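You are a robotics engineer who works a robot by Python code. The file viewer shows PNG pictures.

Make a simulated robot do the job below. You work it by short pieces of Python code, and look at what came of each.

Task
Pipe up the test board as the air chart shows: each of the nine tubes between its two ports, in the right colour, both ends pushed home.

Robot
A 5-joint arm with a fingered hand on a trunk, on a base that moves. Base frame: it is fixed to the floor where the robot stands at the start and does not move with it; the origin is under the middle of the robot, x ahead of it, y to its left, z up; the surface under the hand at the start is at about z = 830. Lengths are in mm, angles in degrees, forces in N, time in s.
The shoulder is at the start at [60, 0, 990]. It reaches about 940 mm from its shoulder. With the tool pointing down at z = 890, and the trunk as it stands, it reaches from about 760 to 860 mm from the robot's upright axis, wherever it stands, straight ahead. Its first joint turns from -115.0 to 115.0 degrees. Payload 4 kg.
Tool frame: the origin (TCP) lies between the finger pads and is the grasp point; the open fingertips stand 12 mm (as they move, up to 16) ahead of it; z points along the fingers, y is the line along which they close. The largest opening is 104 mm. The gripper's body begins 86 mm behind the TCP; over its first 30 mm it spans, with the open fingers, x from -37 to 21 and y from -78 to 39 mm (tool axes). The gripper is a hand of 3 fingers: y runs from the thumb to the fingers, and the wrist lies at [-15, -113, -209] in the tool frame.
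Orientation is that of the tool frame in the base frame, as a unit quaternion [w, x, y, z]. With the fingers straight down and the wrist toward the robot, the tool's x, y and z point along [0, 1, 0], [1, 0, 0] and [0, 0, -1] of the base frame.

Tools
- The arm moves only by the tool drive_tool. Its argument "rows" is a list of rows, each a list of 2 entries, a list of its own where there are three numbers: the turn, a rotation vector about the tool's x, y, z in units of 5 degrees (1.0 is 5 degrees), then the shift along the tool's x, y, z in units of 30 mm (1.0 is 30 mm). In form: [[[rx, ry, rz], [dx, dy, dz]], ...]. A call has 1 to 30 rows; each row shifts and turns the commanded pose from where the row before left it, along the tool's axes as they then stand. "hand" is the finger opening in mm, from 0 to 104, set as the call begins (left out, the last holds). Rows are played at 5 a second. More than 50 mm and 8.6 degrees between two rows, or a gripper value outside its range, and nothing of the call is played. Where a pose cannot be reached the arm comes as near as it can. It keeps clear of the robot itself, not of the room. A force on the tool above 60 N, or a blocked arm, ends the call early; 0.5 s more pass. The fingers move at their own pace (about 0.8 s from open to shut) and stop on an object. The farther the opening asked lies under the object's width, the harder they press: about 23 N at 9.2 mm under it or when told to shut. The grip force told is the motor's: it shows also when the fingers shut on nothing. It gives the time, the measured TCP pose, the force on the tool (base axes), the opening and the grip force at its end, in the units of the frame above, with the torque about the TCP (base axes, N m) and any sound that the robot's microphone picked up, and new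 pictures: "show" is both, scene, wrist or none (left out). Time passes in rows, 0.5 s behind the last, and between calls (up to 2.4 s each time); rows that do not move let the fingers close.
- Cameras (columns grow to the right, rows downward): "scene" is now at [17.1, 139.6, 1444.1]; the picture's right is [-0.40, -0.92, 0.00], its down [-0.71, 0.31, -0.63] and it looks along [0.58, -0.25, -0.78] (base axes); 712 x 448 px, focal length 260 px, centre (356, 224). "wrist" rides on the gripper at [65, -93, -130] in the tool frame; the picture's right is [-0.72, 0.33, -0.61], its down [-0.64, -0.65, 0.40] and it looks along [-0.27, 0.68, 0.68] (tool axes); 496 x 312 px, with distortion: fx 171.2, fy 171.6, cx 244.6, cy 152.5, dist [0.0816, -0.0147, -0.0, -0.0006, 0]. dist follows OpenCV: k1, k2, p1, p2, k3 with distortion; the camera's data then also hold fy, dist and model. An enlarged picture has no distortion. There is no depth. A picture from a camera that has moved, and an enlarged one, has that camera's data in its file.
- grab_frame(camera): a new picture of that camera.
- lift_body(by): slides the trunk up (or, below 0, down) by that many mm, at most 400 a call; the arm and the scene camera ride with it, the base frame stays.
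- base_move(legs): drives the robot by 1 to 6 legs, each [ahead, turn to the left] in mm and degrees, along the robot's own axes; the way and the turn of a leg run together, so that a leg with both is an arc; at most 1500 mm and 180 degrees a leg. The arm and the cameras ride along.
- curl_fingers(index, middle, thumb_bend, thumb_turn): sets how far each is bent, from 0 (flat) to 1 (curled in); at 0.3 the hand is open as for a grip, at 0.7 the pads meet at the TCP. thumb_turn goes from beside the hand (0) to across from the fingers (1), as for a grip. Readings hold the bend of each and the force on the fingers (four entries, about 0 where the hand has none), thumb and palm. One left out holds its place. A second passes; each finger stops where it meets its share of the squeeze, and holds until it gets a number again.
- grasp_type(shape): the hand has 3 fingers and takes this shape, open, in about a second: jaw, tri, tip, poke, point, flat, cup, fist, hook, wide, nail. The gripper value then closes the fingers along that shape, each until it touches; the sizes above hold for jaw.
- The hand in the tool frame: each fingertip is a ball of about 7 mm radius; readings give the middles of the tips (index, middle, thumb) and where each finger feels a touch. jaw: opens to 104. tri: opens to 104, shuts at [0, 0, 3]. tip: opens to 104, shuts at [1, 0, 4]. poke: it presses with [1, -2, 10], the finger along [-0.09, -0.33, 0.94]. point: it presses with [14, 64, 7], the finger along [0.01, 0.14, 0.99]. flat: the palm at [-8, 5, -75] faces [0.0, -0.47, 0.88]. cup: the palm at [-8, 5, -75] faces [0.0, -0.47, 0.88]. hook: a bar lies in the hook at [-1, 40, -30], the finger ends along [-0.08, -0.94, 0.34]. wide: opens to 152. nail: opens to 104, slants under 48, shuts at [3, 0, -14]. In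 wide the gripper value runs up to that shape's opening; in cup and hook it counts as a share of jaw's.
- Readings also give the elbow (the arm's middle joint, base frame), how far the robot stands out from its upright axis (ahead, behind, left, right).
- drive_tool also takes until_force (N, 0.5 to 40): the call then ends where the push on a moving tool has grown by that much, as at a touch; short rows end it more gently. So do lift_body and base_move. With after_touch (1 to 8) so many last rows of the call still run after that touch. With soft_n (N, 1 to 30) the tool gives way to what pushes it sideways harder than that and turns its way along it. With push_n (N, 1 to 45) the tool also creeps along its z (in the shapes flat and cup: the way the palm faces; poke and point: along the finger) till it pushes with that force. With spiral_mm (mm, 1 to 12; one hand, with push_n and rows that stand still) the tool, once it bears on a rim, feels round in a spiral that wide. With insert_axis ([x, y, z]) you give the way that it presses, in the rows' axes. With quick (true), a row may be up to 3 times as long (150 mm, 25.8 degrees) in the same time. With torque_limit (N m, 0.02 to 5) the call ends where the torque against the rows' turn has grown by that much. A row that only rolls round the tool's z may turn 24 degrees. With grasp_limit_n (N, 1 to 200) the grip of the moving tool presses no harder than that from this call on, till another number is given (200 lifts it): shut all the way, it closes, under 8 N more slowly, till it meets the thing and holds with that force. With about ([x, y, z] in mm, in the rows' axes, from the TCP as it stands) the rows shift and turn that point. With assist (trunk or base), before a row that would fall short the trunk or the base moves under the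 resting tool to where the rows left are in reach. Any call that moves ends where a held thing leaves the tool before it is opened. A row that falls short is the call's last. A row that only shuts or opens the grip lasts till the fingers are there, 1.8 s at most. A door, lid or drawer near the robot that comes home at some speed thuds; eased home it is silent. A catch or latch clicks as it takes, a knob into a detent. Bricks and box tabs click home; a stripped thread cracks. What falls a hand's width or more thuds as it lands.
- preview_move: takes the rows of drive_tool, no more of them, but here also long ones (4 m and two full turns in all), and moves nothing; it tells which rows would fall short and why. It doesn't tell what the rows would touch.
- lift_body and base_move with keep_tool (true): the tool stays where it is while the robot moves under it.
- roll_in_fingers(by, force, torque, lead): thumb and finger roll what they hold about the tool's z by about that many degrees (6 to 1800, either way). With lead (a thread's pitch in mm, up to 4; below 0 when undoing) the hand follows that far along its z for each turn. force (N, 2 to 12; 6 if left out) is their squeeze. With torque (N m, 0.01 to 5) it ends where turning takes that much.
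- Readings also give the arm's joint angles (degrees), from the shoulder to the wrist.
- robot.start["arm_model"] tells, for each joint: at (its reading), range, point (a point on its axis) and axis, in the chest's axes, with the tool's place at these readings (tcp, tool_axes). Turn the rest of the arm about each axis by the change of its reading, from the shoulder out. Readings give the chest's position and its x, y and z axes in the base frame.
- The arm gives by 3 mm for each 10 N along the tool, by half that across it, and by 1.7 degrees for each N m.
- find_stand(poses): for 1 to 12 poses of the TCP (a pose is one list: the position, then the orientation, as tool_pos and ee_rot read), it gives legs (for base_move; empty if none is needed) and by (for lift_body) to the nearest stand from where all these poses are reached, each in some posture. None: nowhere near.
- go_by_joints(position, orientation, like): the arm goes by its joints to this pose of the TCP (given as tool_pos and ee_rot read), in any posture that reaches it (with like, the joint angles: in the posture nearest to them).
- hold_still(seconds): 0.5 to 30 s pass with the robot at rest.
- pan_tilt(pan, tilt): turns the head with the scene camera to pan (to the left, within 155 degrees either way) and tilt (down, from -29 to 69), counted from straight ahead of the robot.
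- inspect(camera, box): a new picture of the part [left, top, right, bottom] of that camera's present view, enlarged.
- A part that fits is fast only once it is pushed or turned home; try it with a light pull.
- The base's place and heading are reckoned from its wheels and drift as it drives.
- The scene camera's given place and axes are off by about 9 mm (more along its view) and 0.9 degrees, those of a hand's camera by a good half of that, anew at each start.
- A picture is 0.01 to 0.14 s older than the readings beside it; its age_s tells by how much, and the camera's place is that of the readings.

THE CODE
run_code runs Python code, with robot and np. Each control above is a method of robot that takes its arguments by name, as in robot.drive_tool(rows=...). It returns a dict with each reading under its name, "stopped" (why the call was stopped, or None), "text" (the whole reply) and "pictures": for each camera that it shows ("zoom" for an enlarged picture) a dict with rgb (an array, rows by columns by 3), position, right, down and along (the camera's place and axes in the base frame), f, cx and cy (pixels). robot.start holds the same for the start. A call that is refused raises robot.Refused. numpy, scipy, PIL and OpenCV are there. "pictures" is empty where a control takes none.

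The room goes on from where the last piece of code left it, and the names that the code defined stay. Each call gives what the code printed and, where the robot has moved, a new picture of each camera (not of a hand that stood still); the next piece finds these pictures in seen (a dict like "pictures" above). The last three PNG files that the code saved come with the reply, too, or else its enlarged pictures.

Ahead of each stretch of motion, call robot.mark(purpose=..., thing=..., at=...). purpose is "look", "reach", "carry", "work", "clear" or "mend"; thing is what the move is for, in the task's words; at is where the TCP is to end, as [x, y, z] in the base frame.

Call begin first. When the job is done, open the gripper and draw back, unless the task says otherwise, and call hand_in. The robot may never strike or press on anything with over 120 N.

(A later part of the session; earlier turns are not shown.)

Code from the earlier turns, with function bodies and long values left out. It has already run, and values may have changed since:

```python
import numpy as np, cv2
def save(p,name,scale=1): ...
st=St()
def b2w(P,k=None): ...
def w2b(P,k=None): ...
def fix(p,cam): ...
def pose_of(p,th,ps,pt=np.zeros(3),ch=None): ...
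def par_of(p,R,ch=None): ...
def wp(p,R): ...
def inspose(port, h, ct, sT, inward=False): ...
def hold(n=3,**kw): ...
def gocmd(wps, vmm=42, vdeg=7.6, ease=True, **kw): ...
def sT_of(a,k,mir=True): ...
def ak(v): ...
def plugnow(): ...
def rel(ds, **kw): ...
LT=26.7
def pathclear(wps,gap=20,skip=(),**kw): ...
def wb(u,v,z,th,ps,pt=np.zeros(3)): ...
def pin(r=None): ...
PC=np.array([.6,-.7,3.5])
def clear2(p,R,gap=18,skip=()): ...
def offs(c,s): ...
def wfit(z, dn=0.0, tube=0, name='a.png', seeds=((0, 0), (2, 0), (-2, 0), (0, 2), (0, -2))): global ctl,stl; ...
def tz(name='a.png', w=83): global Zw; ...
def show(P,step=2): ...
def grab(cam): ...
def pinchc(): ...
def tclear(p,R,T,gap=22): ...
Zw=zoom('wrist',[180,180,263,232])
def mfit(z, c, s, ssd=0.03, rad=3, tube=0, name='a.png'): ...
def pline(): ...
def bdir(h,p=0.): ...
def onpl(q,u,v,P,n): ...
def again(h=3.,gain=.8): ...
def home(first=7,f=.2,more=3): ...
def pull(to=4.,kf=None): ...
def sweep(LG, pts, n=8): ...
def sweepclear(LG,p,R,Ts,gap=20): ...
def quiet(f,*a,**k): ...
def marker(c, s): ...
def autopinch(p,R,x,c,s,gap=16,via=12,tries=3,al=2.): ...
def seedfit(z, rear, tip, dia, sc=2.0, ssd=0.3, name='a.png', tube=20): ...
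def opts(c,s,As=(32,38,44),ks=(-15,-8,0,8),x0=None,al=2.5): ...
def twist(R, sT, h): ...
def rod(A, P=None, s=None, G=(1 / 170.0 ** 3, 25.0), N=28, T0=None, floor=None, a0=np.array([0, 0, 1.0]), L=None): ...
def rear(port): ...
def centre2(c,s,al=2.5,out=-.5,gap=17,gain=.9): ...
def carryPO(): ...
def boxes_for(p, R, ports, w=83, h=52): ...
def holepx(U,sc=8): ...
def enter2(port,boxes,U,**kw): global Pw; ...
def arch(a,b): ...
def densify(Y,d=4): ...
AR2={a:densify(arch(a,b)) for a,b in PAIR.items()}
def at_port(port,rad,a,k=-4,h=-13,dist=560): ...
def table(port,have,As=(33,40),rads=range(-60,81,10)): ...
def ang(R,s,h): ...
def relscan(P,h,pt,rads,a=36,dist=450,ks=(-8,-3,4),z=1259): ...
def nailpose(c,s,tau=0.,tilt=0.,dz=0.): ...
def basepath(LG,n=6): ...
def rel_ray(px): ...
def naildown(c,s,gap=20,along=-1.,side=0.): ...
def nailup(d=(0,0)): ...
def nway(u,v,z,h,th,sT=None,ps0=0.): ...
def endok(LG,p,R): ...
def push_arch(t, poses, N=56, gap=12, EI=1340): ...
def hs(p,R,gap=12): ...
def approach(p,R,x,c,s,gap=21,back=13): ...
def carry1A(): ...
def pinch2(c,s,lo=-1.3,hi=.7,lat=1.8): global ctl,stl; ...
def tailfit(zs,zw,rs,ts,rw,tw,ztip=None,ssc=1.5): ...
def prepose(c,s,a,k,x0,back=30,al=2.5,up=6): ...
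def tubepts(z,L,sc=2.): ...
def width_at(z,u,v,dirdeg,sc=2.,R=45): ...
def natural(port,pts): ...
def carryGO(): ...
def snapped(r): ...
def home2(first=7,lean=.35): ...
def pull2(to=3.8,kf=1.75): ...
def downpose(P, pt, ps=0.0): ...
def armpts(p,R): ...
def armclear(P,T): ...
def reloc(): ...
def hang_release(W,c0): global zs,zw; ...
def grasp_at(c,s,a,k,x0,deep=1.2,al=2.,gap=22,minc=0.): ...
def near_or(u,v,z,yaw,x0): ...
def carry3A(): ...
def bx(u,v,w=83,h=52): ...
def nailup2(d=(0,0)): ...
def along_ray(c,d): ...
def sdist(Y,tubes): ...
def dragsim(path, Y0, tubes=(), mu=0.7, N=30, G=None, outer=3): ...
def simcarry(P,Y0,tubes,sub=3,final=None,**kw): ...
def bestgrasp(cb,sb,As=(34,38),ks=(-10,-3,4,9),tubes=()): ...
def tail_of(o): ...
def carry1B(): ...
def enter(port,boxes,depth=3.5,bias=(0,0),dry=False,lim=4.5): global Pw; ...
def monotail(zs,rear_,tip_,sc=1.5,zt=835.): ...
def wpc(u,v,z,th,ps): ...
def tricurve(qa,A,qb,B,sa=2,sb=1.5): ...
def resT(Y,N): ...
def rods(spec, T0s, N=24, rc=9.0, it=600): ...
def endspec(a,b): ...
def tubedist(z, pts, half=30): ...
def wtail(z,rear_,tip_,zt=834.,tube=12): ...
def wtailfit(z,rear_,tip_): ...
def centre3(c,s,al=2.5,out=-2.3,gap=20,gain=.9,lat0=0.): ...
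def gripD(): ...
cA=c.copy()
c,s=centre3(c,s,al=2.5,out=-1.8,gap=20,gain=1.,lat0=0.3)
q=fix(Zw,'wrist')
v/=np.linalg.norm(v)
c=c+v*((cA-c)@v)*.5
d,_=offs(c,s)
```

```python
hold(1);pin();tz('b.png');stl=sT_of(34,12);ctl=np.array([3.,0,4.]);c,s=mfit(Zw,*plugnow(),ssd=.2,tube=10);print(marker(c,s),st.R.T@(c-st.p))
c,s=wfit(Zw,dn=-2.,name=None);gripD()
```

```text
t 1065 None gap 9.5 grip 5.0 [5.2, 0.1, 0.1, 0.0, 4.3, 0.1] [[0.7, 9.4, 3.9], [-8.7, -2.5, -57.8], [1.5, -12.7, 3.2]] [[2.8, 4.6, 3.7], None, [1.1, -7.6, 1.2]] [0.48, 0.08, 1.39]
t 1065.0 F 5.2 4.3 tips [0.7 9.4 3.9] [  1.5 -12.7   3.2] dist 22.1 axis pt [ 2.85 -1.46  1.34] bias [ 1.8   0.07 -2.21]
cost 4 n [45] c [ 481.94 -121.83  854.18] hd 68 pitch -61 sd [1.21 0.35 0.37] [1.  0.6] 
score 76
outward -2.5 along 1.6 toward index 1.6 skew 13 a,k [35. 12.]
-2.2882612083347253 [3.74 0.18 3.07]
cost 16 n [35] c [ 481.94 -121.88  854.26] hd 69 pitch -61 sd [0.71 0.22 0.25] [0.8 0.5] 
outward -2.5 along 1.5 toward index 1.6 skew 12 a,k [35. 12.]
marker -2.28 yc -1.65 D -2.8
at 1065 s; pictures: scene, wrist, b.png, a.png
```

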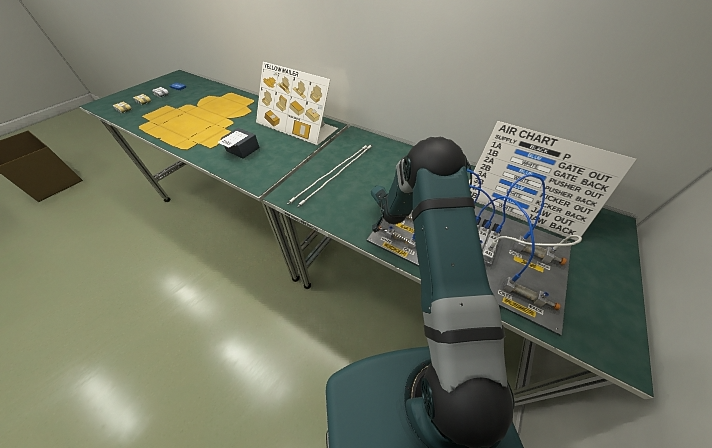

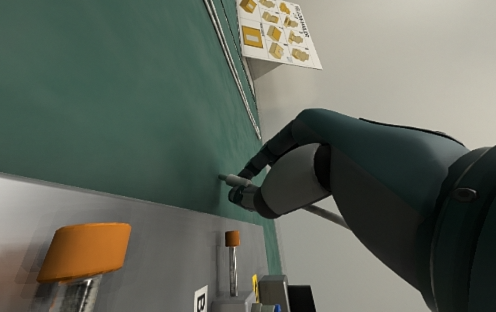

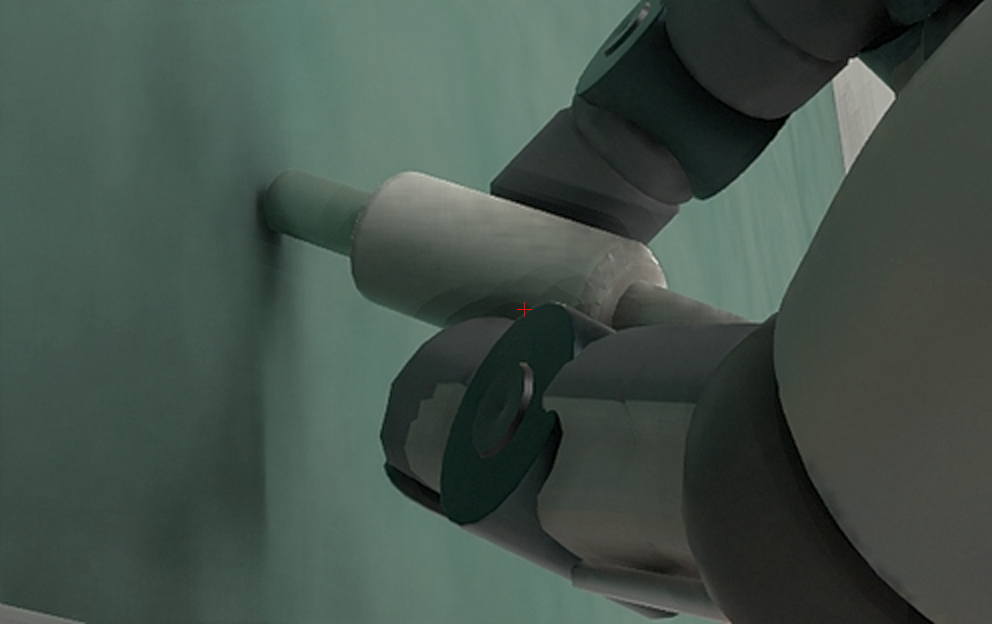

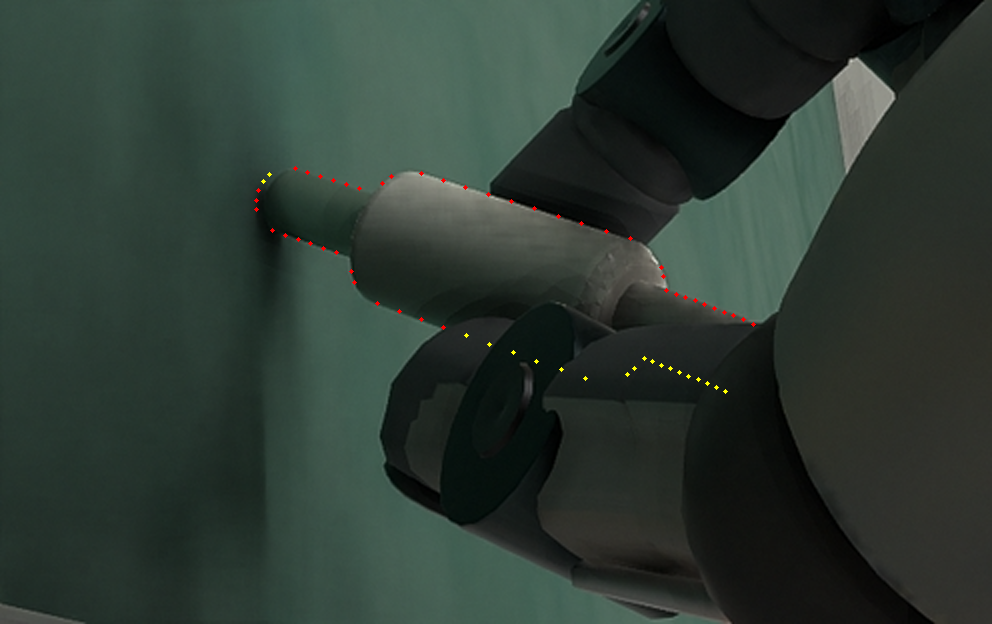

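```python
robot.mark(purpose='mend',thing='free end of the white 1B tube',at=st.p.round().tolist())
d,n_=quiet(offs,c,s);P0=st.p+st.R@PC-n_*2.2
p,R=pose_of(P0,24,-28,PC);print(clear2(p,R,20),np.round(ak(R.T@bdir(64,-51))))
hold(2,hand=21);st.cmd=None;p0=st.p.copy();r=gocmd([np.r_[p,24,-28]],vmm=4,vdeg=3);hold(1);tz('b.png')
```

```text
(7.2, 3.5, [0.0, -25.0, -18.0]) [31. 15.]
t 1067 None gap 22.0 grip 0.0 [0.0, 0.0, 0.0, 0.1, 0.1, 0.0] [[0.2, 16.7, 4.3], [-8.6, -3.8, -49.0], [-0.8, -18.5, 3.0]] None [0.04, -0.09, 0.39]
t 1068 stop None pos [ 480.6 -122.8  858. ] err [-0.1   0.38 -0.7 ] rot err 0.2 F [0.6, -0.3, 0.0] gap 22.1 grip 0.1
t 1068 None gap 22.1 grip 0.0 [0.0, 0.1, 0.1, 0.1, 0.0, 0.0] [[0.0, 17.9, 4.2], [-9.5, -3.4, -47.3], [-0.8, -18.5, 3.0]] None [0.01, -0.21, -0.08]
at 1068 s; pictures: scene, wrist, b.png
```

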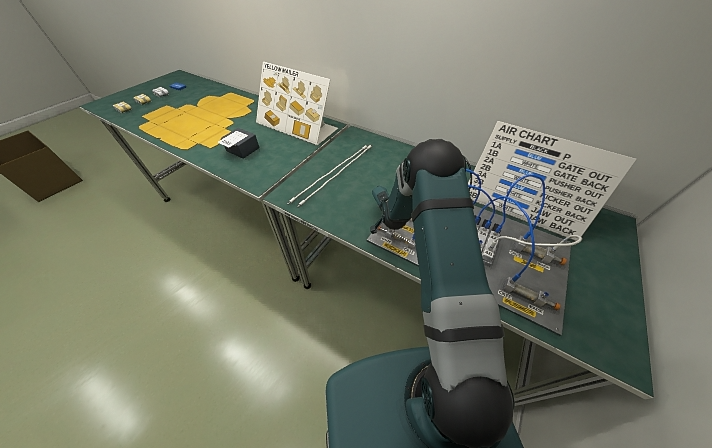

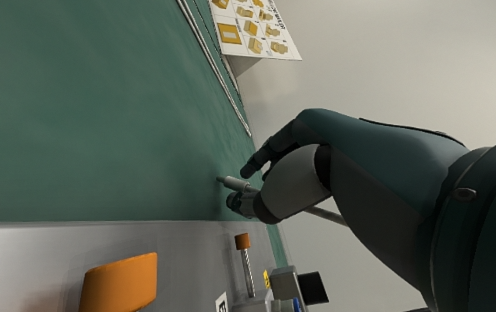

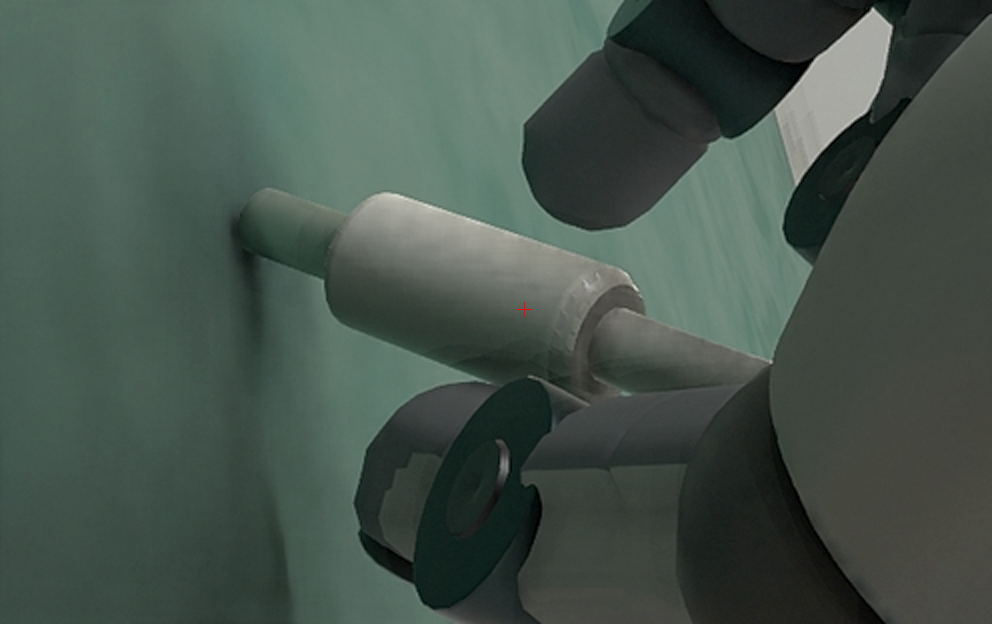

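```python
c,s=wtailfit(Zw,(603,338),(255,217));print(marker(c,s))
```

```text
cost 3 n [49] c [ 474.83 -122.94  852.84] hd 65 pitch -52 sd [0.9  0.24 0.28] [1.  0.5] 
outward -6.0 along -0.1 toward index -3.9 skew 16 a,k [33. 14.]
board [ 482.68 -132.15  852.84] tip z 831.7 tool [ 5.78 -4.84  0.93]
0.38950761890684604
at 1068 s; pictures: a.png
```

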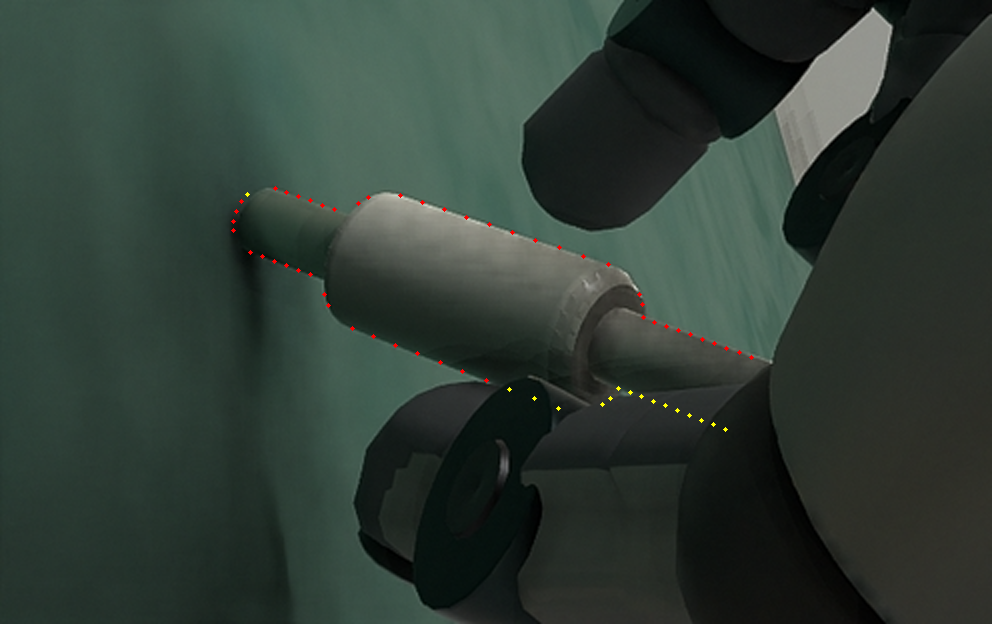

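```python
c,s=centre3(c,s,al=2.5,out=-.4,gap=20,gain=1.,lat0=0.5)
```

```text
move [-7.42 -1.48 -0.49] (6.0, 2.5, [0.0, -25.0, -18.0])
cost 3 n [56] c [ 470.02 -121.23  852.39] hd 69 pitch -52 sd [0.77 0.2  0.22] [0.9 0.4] 
score 107
outward -5.5 along 3.0 toward index -0.5 skew 15 a,k [35. 14.]
mark -1.5 [0.1, 0.0, 0.1, 0.0, 0.0, 0.0] [0.04, 0.05, 0.15]
at 1069 s; pictures: scene, wrist, b.png, a.png
```

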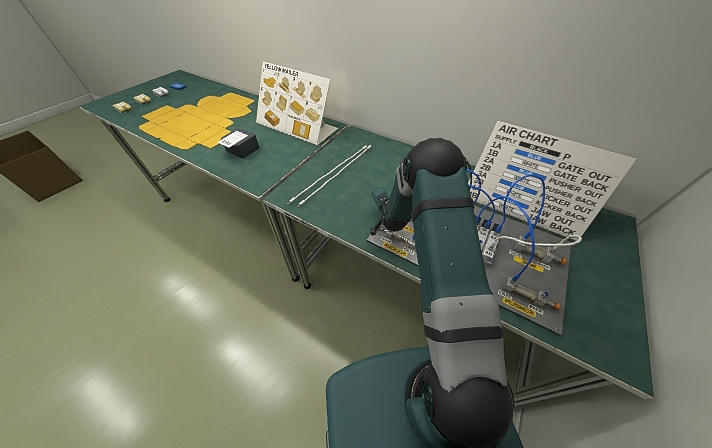

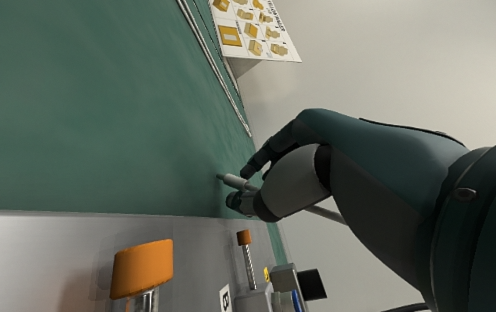

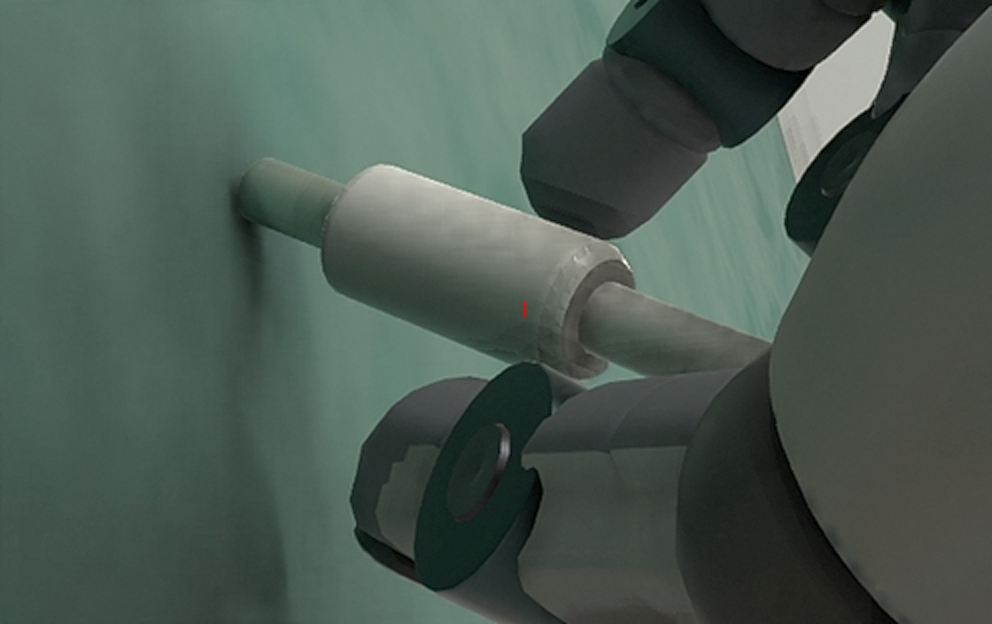

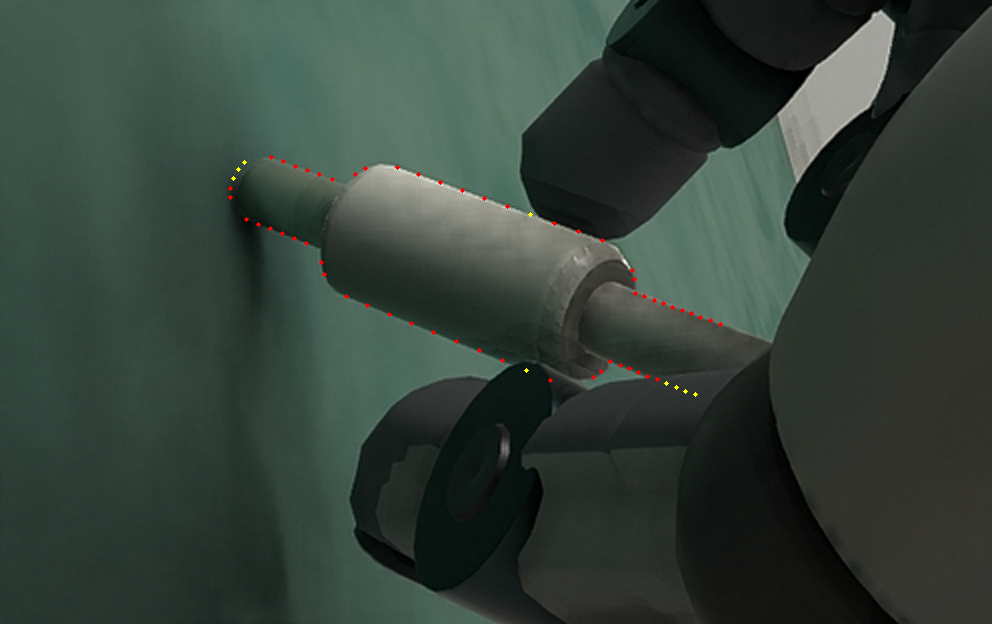

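```python
d,n_=quiet(offs,c,s);P0=st.p+st.R@PC-n_*3.+[0,0,-.5];p,R=pose_of(P0,28,-32,PC);print(clear2(p,R,20),np.round(ak(R.T@s)))
r=gocmd([np.r_[p,28,-32]],vmm=4,vdeg=3);hold(1);tz('b.png');c,s=mfit(Zw,c,s,ssd=.15,tube=10,rad=4.5);print(marker(c,s),b2w(c))
```

```text
(7.2, 5.1, [0.0, -25.0, -18.0]) [35. 20.]
t 1071 stop None pos [ 471.7 -122.   859.2] err [0.7  0.36 1.24] rot err 0.2 F [-1.0, 0.2, 0.1] gap 20.3 grip 0.0
t 1071 None gap 20.3 grip 0.1 [0.1, 0.0, 0.0, 0.0, 0.1, 0.1] [[0.5, 17.3, 3.9], [-9.5, -3.4, -47.3], [-0.8, -18.5, 3.0]] None [-0.21, -0.42, 0.41]
cost 6 n [49] c [ 471.1  -121.48  853.46] hd 67 pitch -51 sd [1.03 0.28 0.35] [1.1 0.5] 
score 80
outward -1.7 along 2.0 toward index -0.6 skew 23 a,k [34. 20.]
0.45252083368954193 [ 478.89 -130.85  853.46]
at 1071 s; pictures: scene, wrist, b.png, a.png
```

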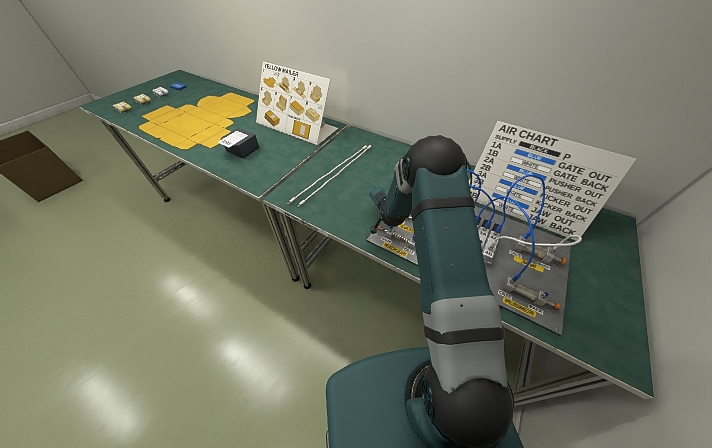

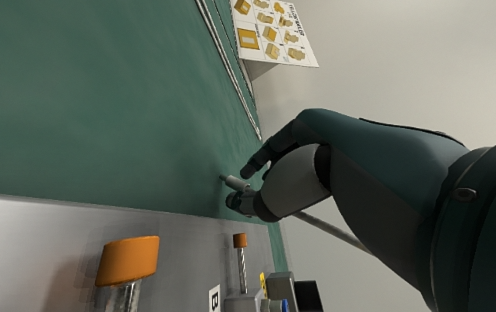

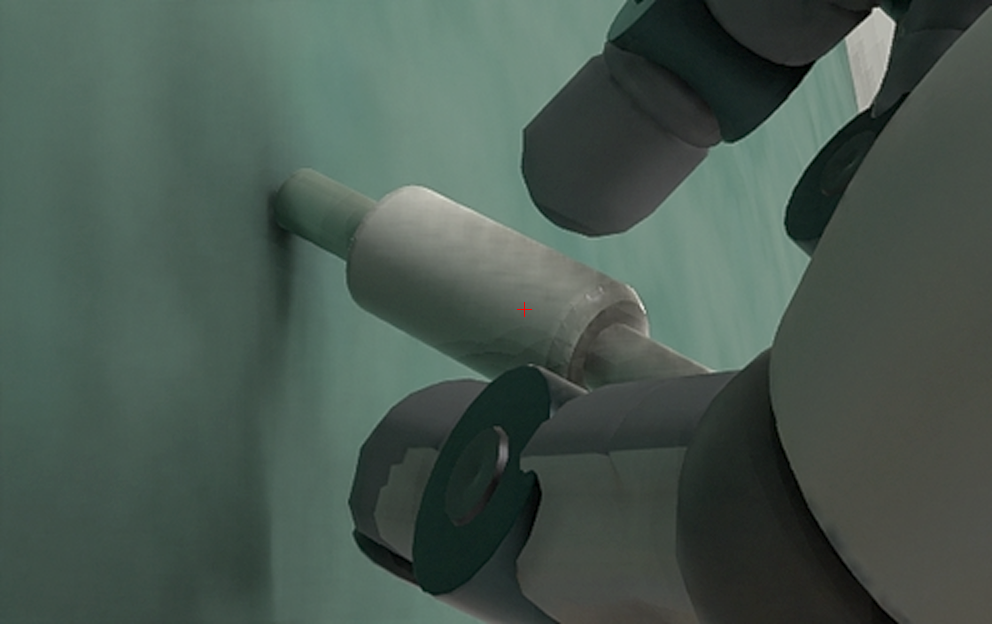

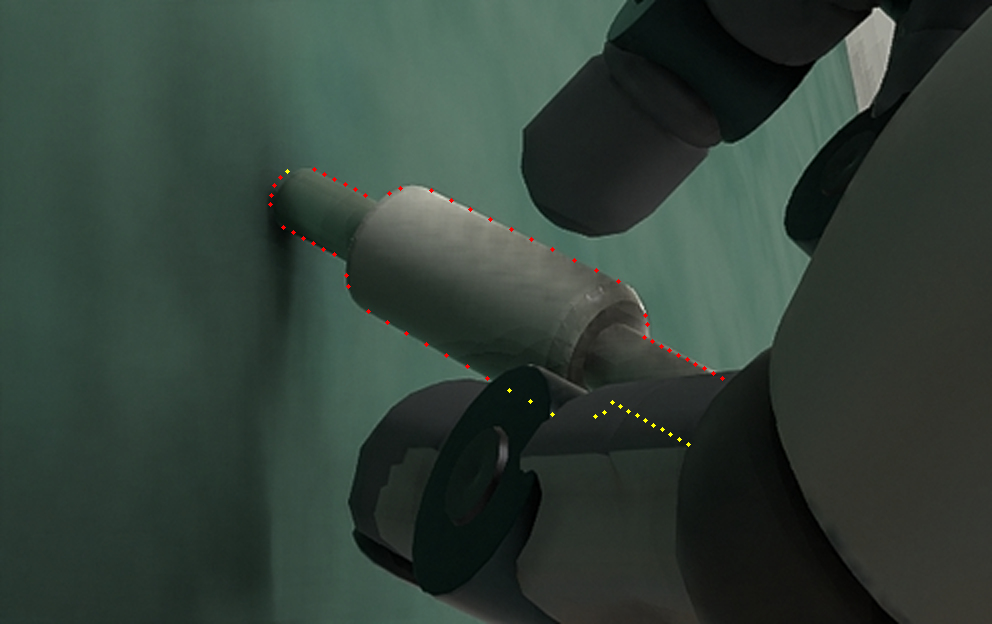

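```python
cA=c.copy();c,s=centre3(c,s,al=2.5,out=.4,gap=20,gain=1.,lat0=0.8)
d,_=quiet(offs,c,s)
if -.3<d<1.0:
    ctl=st.R.T@(c-st.p);stl=sT_of(35,10);hold(5,hand=0,grasp_limit_n=12);pin();tz('b.png');c,s=mfit(Zw,*plugnow(),ssd=.2,tube=10);ctl=st.R.T@(c-st.p);stl=st.R.T@s;gripD()
```

```text
move [-2.82 -0.85 -0.95] (6.8, 5.3, [0.0, -23.0, -13.0])
cost 5 n [49] c [ 469.54 -123.13  852.76] hd 66 pitch -50 sd [0.96 0.27 0.31] [0.9 0.4] 
score 86
outward -0.6 along 2.3 toward index 1.7 skew 23 a,k [33. 21.]
mark -1.2 [0.1, 0.0, 0.1, 0.0, 0.0, 0.1] [-0.09, -0.27, 0.05]
at 1072 s; pictures: scene, wrist, b.png, a.png
```

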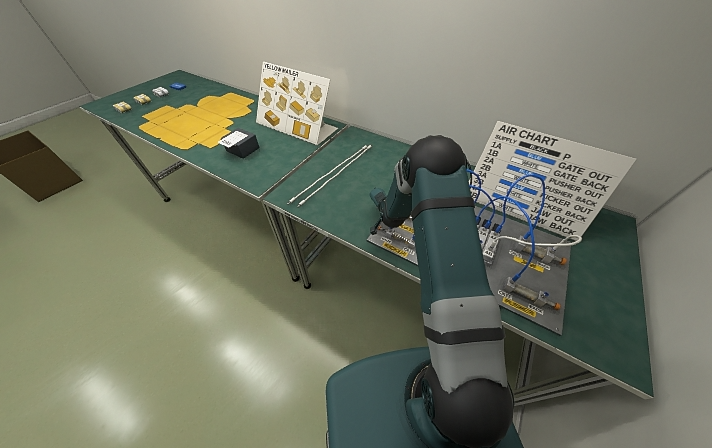

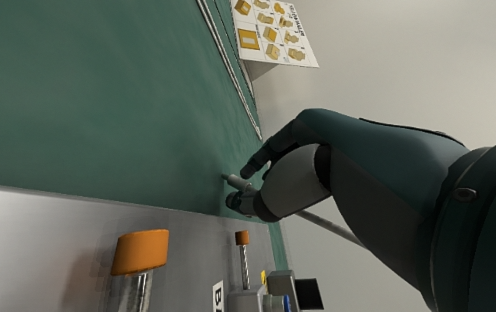

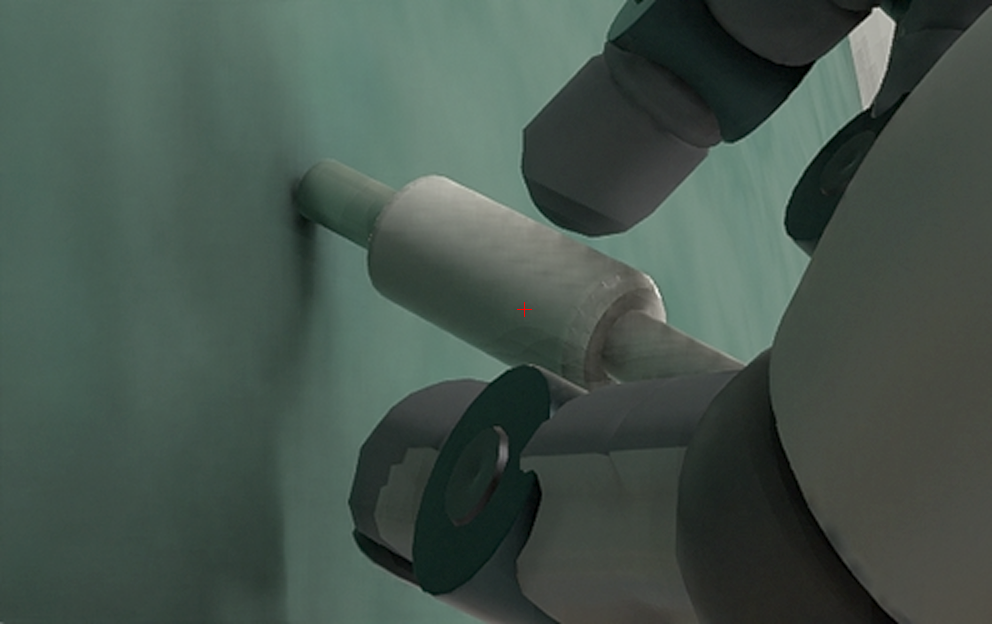

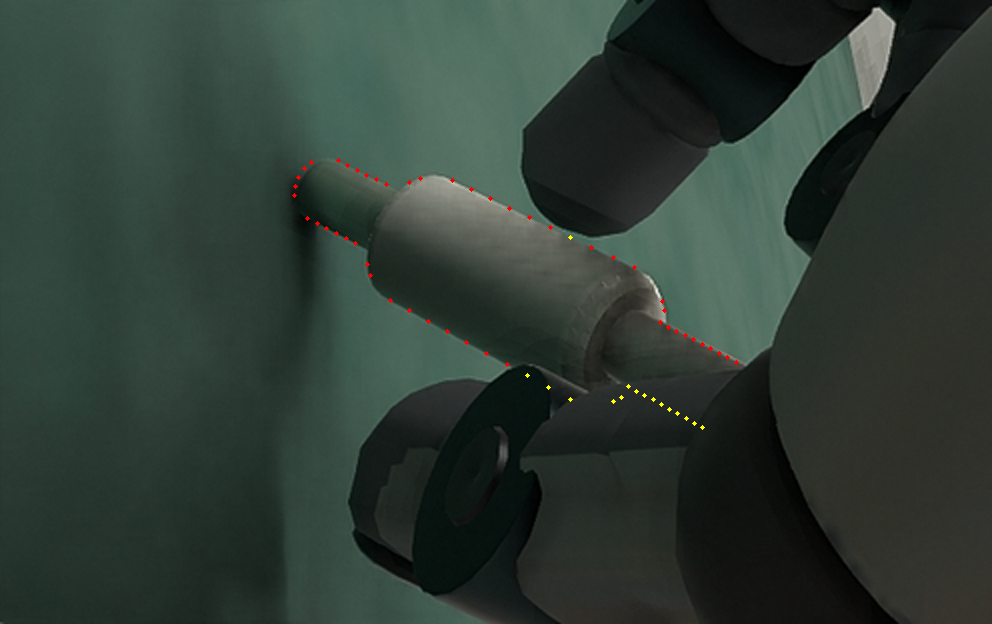

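```python
c,s=centre3(c,s,al=2.5,out=.7,gap=20,gain=1.,lat0=0.8)
d,_=quiet(offs,c,s)
if -.3<d<1.3:
    ctl=st.R.T@(c-st.p);stl=sT_of(35,10);hold(5,hand=0,grasp_limit_n=12);pin();tz('b.png');c,s=mfit(Zw,*plugnow(),ssd=.2,tube=10);ctl=st.R.T@(c-st.p);stl=st.R.T@s;gripD()
```

```text
move [-1.18  0.53  0.27] (5.2, 4.2, [0.0, -23.0, -13.0])
cost 7 n [49] c [ 471.88 -122.59  851.62] hd 66 pitch -51 sd [1.01 0.28 0.32] [1.  0.4] 
score 85
outward 0.5 along 3.1 toward index 2.9 skew 23 a,k [33. 21.]
mark -1.7 [0.0, 0.1, 0.1, 0.0, 0.0, 0.1] [-0.48, 0.4, -0.25]
t 1075 None gap 11.7 grip 12.3 [10.3, 0.1, 0.1, 0.0, 9.0, 0.0] [[0.7, 11.5, 3.0], [-8.0, -3.4, -56.4], [-0.1, -10.0, 1.7]] [[0.8, 8.5, 4.2], None, [0.4, -5.8, 1.6]] [0.23, 0.35, 0.73]
t 1075.0 F 10.3 9.0 tips [ 0.7 11.5  3. ] [ -0.1 -10.    1.7] dist 21.6 axis pt [1.01 1.53 3.86] bias [0.82 0.36 1.91]
cost 2 n [32] c [ 470.64 -120.49  854.16] hd 70 pitch -59 sd [1.54 0.45 0.46] [1.1 0.7] 
score 52
outward 0.3 along 1.8 toward index 2.3 skew 16 a,k [34. 12.]
marker -2.45 yc 0.75 D -0.8
at 1075 s; pictures: scene, wrist, b.png, a.png
```

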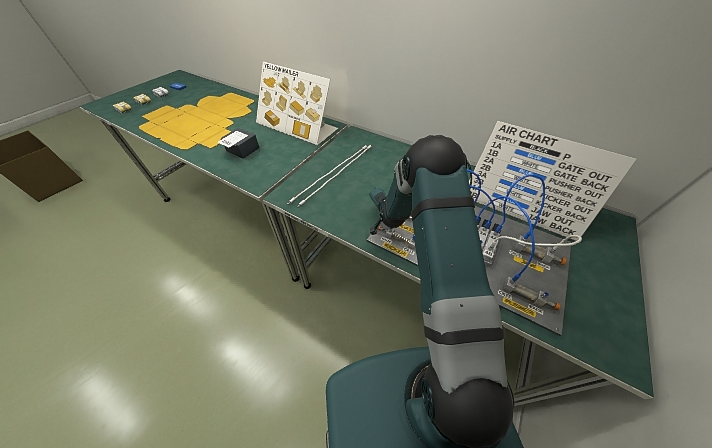

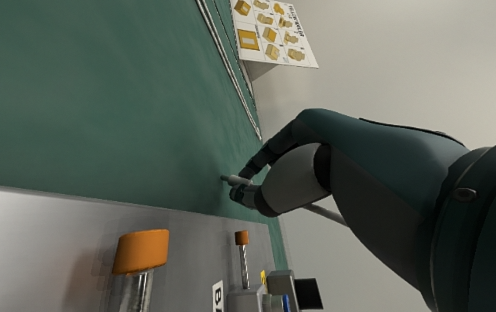

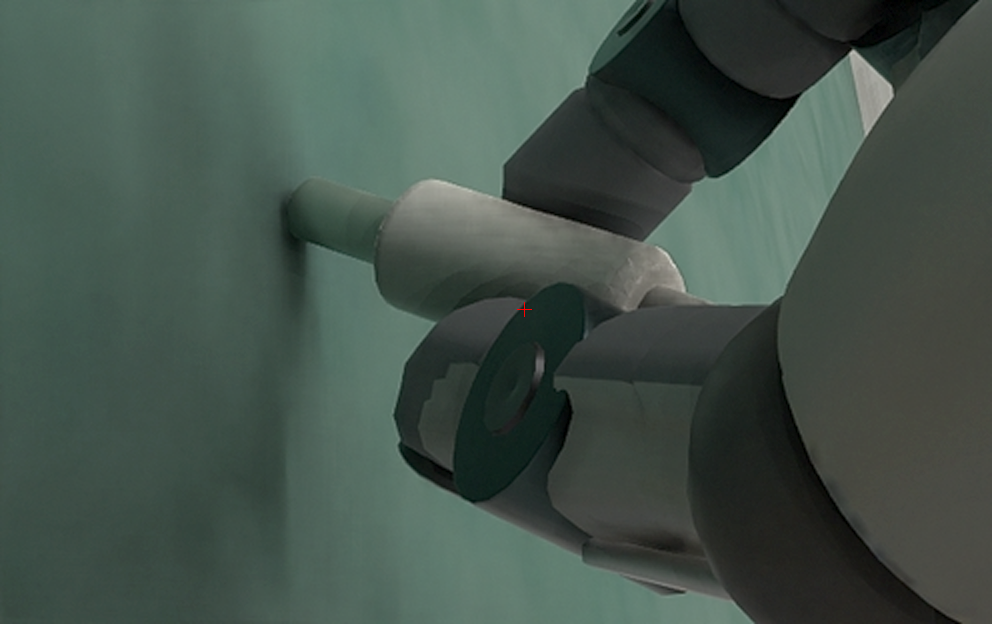

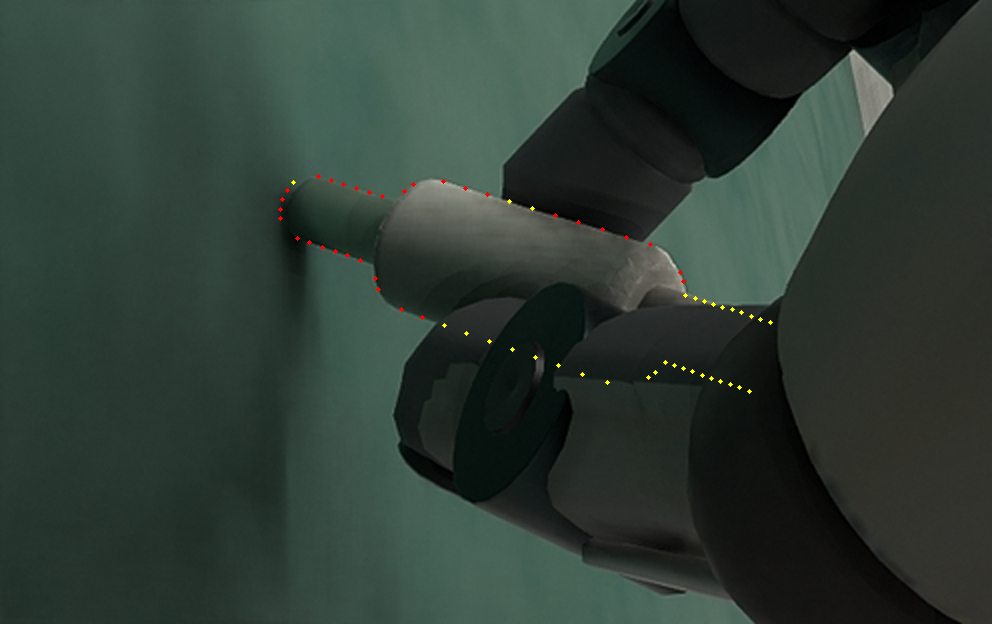

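```python
import inspect as _i
print(b2w(st.p),par_of(st.p,st.R),st.r['finger forces'],ctl,stl)
g=grab('scene');save(g,'s.png',2)
tz('b.png');g=grab('wrist');save(g,'w.png',2)
```

```text
[ 476.05 -132.2   857.5 ] (np.float64(27.91421599046589), np.float64(-31.83819853889758)) [10.3, 0.1, 0.1, 0.0, 9.0, 0.0] [1.14 1.9  4.13] [0.55 0.21 0.81]
at 1075 s; pictures: s.png, b.png, w.png
```

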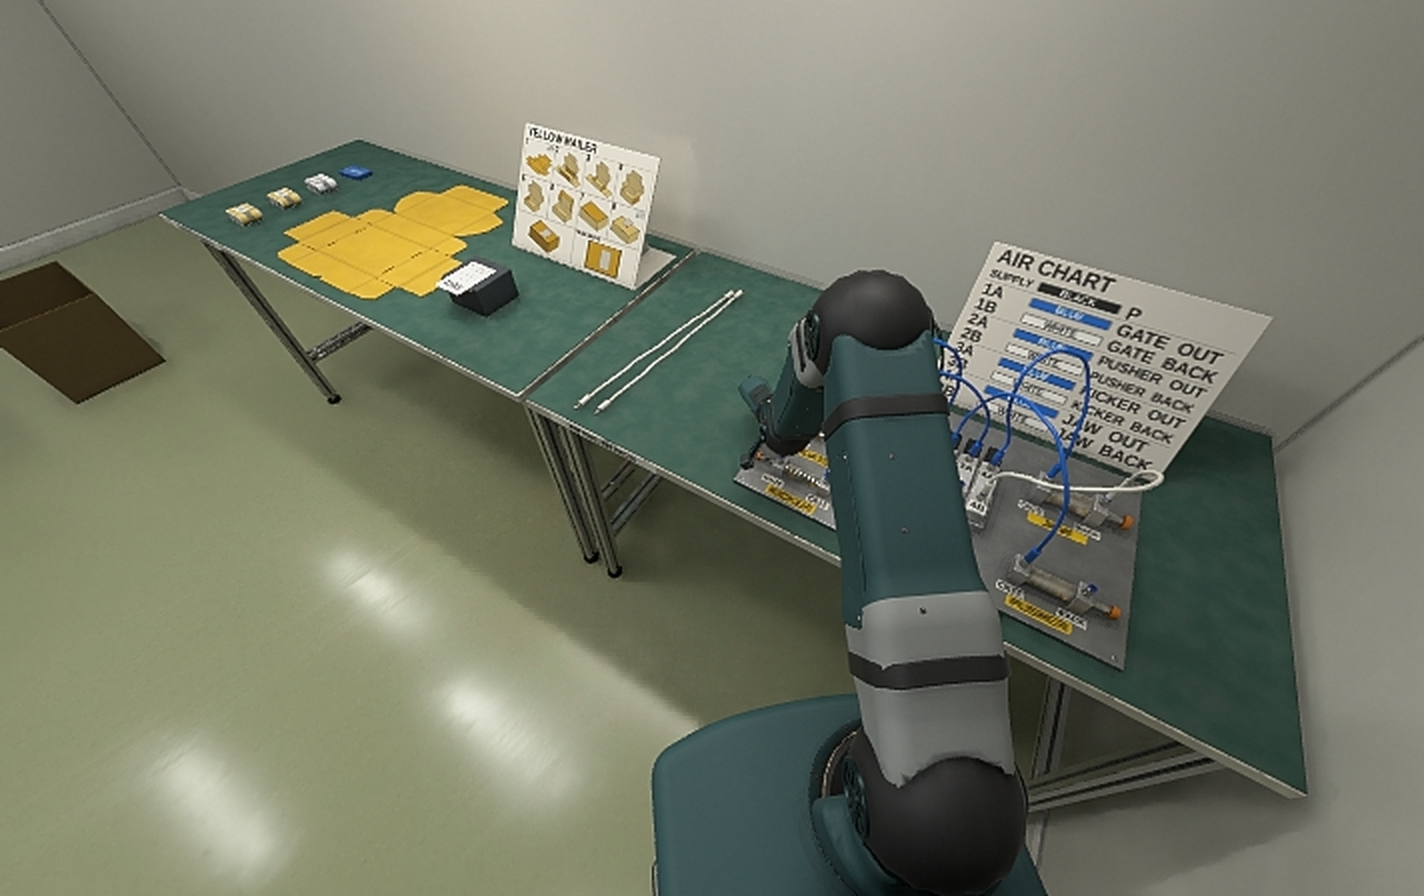

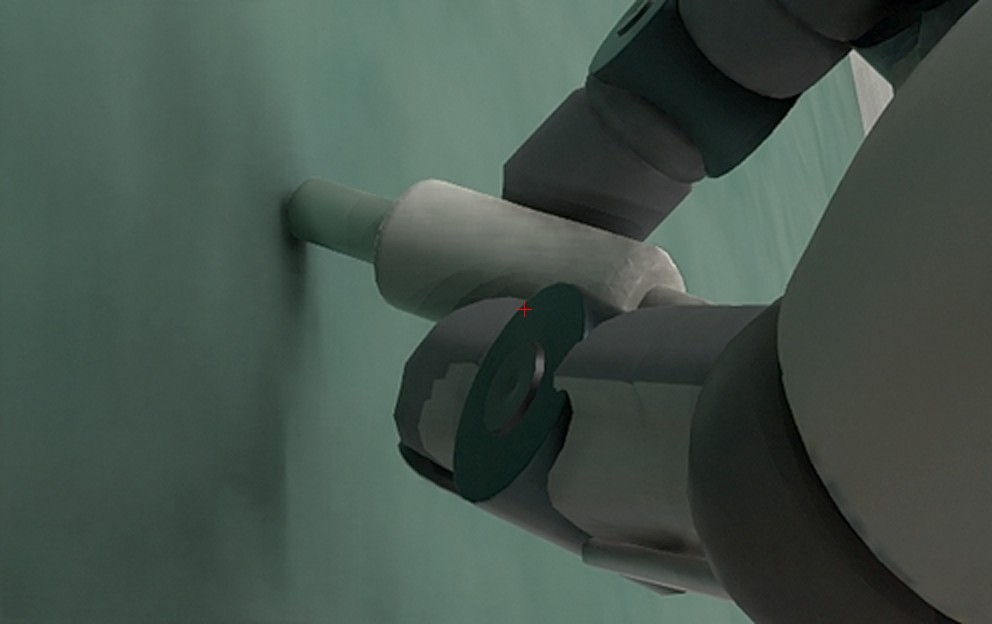

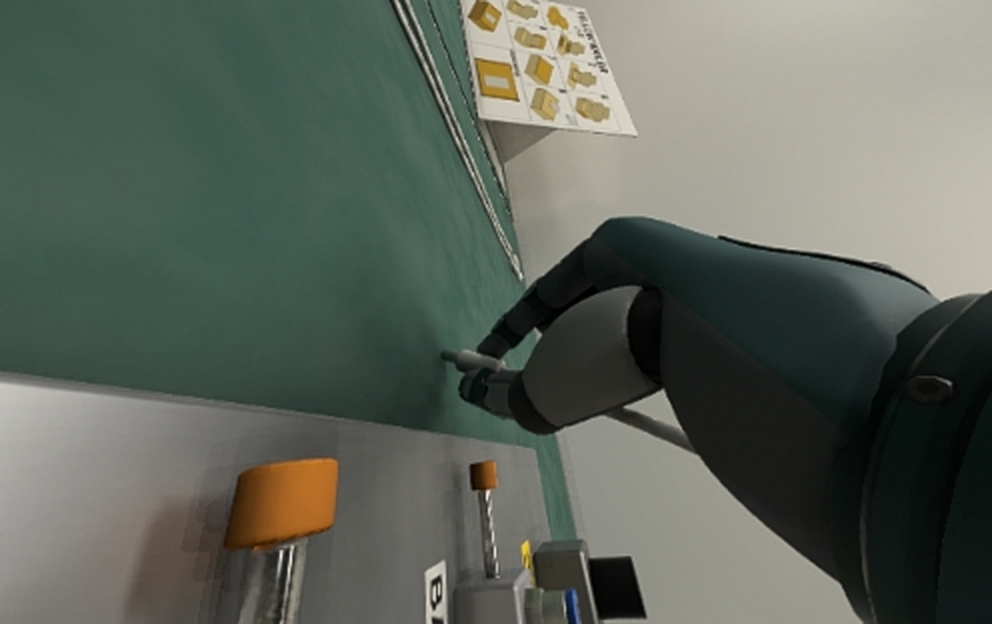

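```python
pin();ctl0,stl0=ctl.copy(),stl.copy()
wfit(Zw,name='a.png');print(ctl,stl);gripD()
print(b2w(st.p), st.cmd is None)
```

```text
t 1075.0 F 10.3 9.0 tips [ 0.7 11.5  3. ] [ -0.1 -10.    1.7] dist 21.6 axis pt [1.01 1.53 3.86] bias [0.82 0.36 1.91]
cost 24 n [32] c [ 470.06 -120.68  854.38] hd 70 pitch -59 sd [0.85 0.27 0.29] [0.9 0.5] 
outward -0.1 along 1.4 toward index 1.9 skew 16 a,k [34. 12.]
[1.33 1.54 3.63] [0.55 0.21 0.81]
marker -2.42 yc 0.75 D -0.8
[ 476.05 -132.2   857.5 ] True
at 1075 s; pictures: a.png
```

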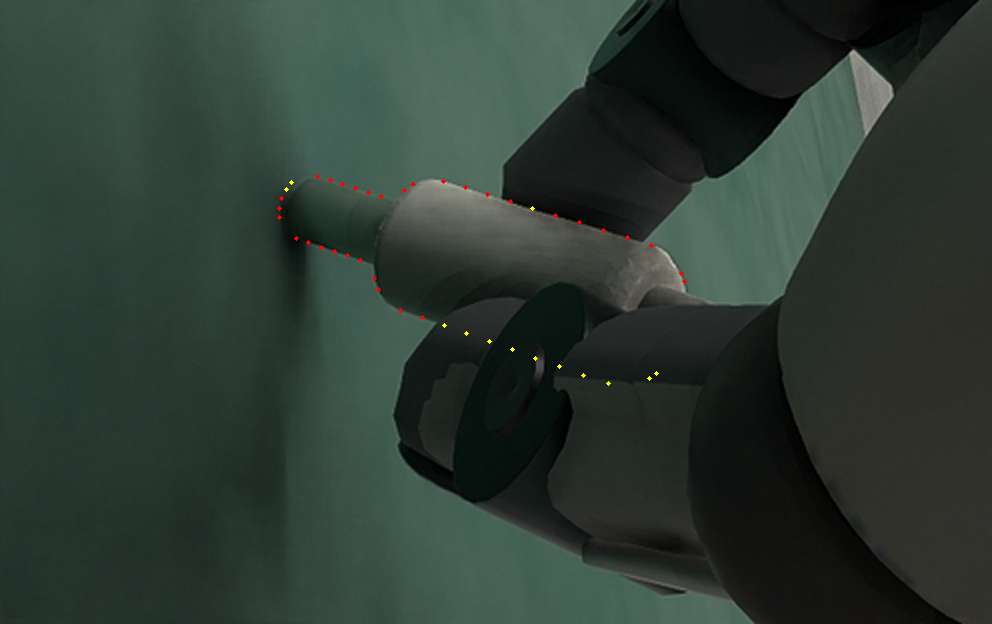

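```python
pI,RI=inspose('GB',15,ctl,stl);print(b2w(pI),par_of(pI,RI))
W=[wb(476,-134,885,28,-33),wb(474,-150,922,30,-38),wb(472,-190,935,33,-47),wp(pI,RI)]
P=pathclear(W,12,vmm=26,vdeg=5);show(P)
for p,R in P: print(b2w(p+R@(ctl+LT*stl)).round(),end=' ')
print();print([tclear(a,b,AR2['3A'],12)[0] for a,b in P]);print([tclear(a,b,AR2['1A'],12)[0] for a,b in P])
```

```text
[ 470.21 -224.33  927.89] (np.float64(50.33000435527208), np.float64(-60.17642468829864))
n 11 all ok True qmin [  3.  38.   0. 103.   0. -38. -60.] qmax [  9.  53.   0. 112.   0.  -4. -32.]
[13.4, 23.0, 40.9, 48.7, 41.6, 40.6, 41.5, 41.6, 37.4, 34.2, 32.6]
   [ 476. -133.  870.] True [  3.  53. 103. -38. -32.] tube dir -108 pitch -59  y-share 0.15 13.4
   [ 475. -144.  915.] True [  4.  46. 107. -33. -36.] tube dir -110 pitch -62  y-share 0.07 40.9
   [ 472. -185.  934.] True [  6.  40. 112. -29. -46.] tube dir -120 pitch -69  y-share -0.15 41.6
   [ 471. -210.  935.] True [  8.  38. 112. -22. -53.] tube dir -128 pitch -77  y-share -0.34 41.5
   [ 470. -222.  931.] True [  8.  38. 109. -11. -58.] tube dir -134 pitch -85  y-share -0.48 37.4
   [ 470. -224.  928.] True [  9.  38. 106.  -4. -60.] tube dir 4 pitch -90  y-share 0.93 32.6
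   [ 470. -224.  928.] True [  9.  38. 106.  -4. -60.] tube dir 4 pitch -90  y-share 0.93 32.6
[ 482. -118.  844.] [ 482. -121.  867.] [ 481. -131.  888.] [ 479. -151.  901.] [ 479. -175.  906.] [ 478. -191.  906.] [ 476. -204.  905.] [ 475. -214.  903.] [ 473. -220.  901.] [ 472. -223.  898.] [ 471. -224.  897.] 
[43, 51, 59, 56, 50, 47, 46, 46, 48, 52, 54]
[92, 90, 87, 81, 74, 69, 64, 57, 53, 52, 52]
at 1075 s; pictures: none, as the robot has not moved
```

```python
robot.mark(purpose='carry',thing='white tube 1B to GATE BACK',at=w2b(np.array([471,-224,925.])).round().tolist())
r=gocmd([wb(476,-134,885,28,-33),wb(474,-152,922,30,-39)],vmm=22,vdeg=5)
pin();tz('b.png');wfit(Zw,name='a.png');gripD();print(r['wrist_force'],r['stopped'])
```

```text
t 1076 stop None pos [ 464.  -142.1  919.8] err [-1.3   0.29 -2.2 ] rot err 0.2 F [-0.7, -0.3, 0.0] gap 11.6 grip 11.7
t 1076.5 F 9.3 9.4 tips [ 0.7 11.5  3. ] [ -0.1 -10.    1.7] dist 21.6 axis pt [0.92 0.93 3.17] bias [0.64 0.26 0.84]
cost 18 n [34] c [ 465.63 -140.71  916.47] hd 58 pitch -67 sd [0.82 0.26 0.28] [0.7 0.6] 
outward -0.2 along 1.2 toward index 1.5 skew 13 a,k [31.  9.]
marker -2.12 yc 0.75 D -0.3
[-0.7, -0.3, 0.0] None
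at 1077 s; pictures: scene, wrist, b.png, a.png
```

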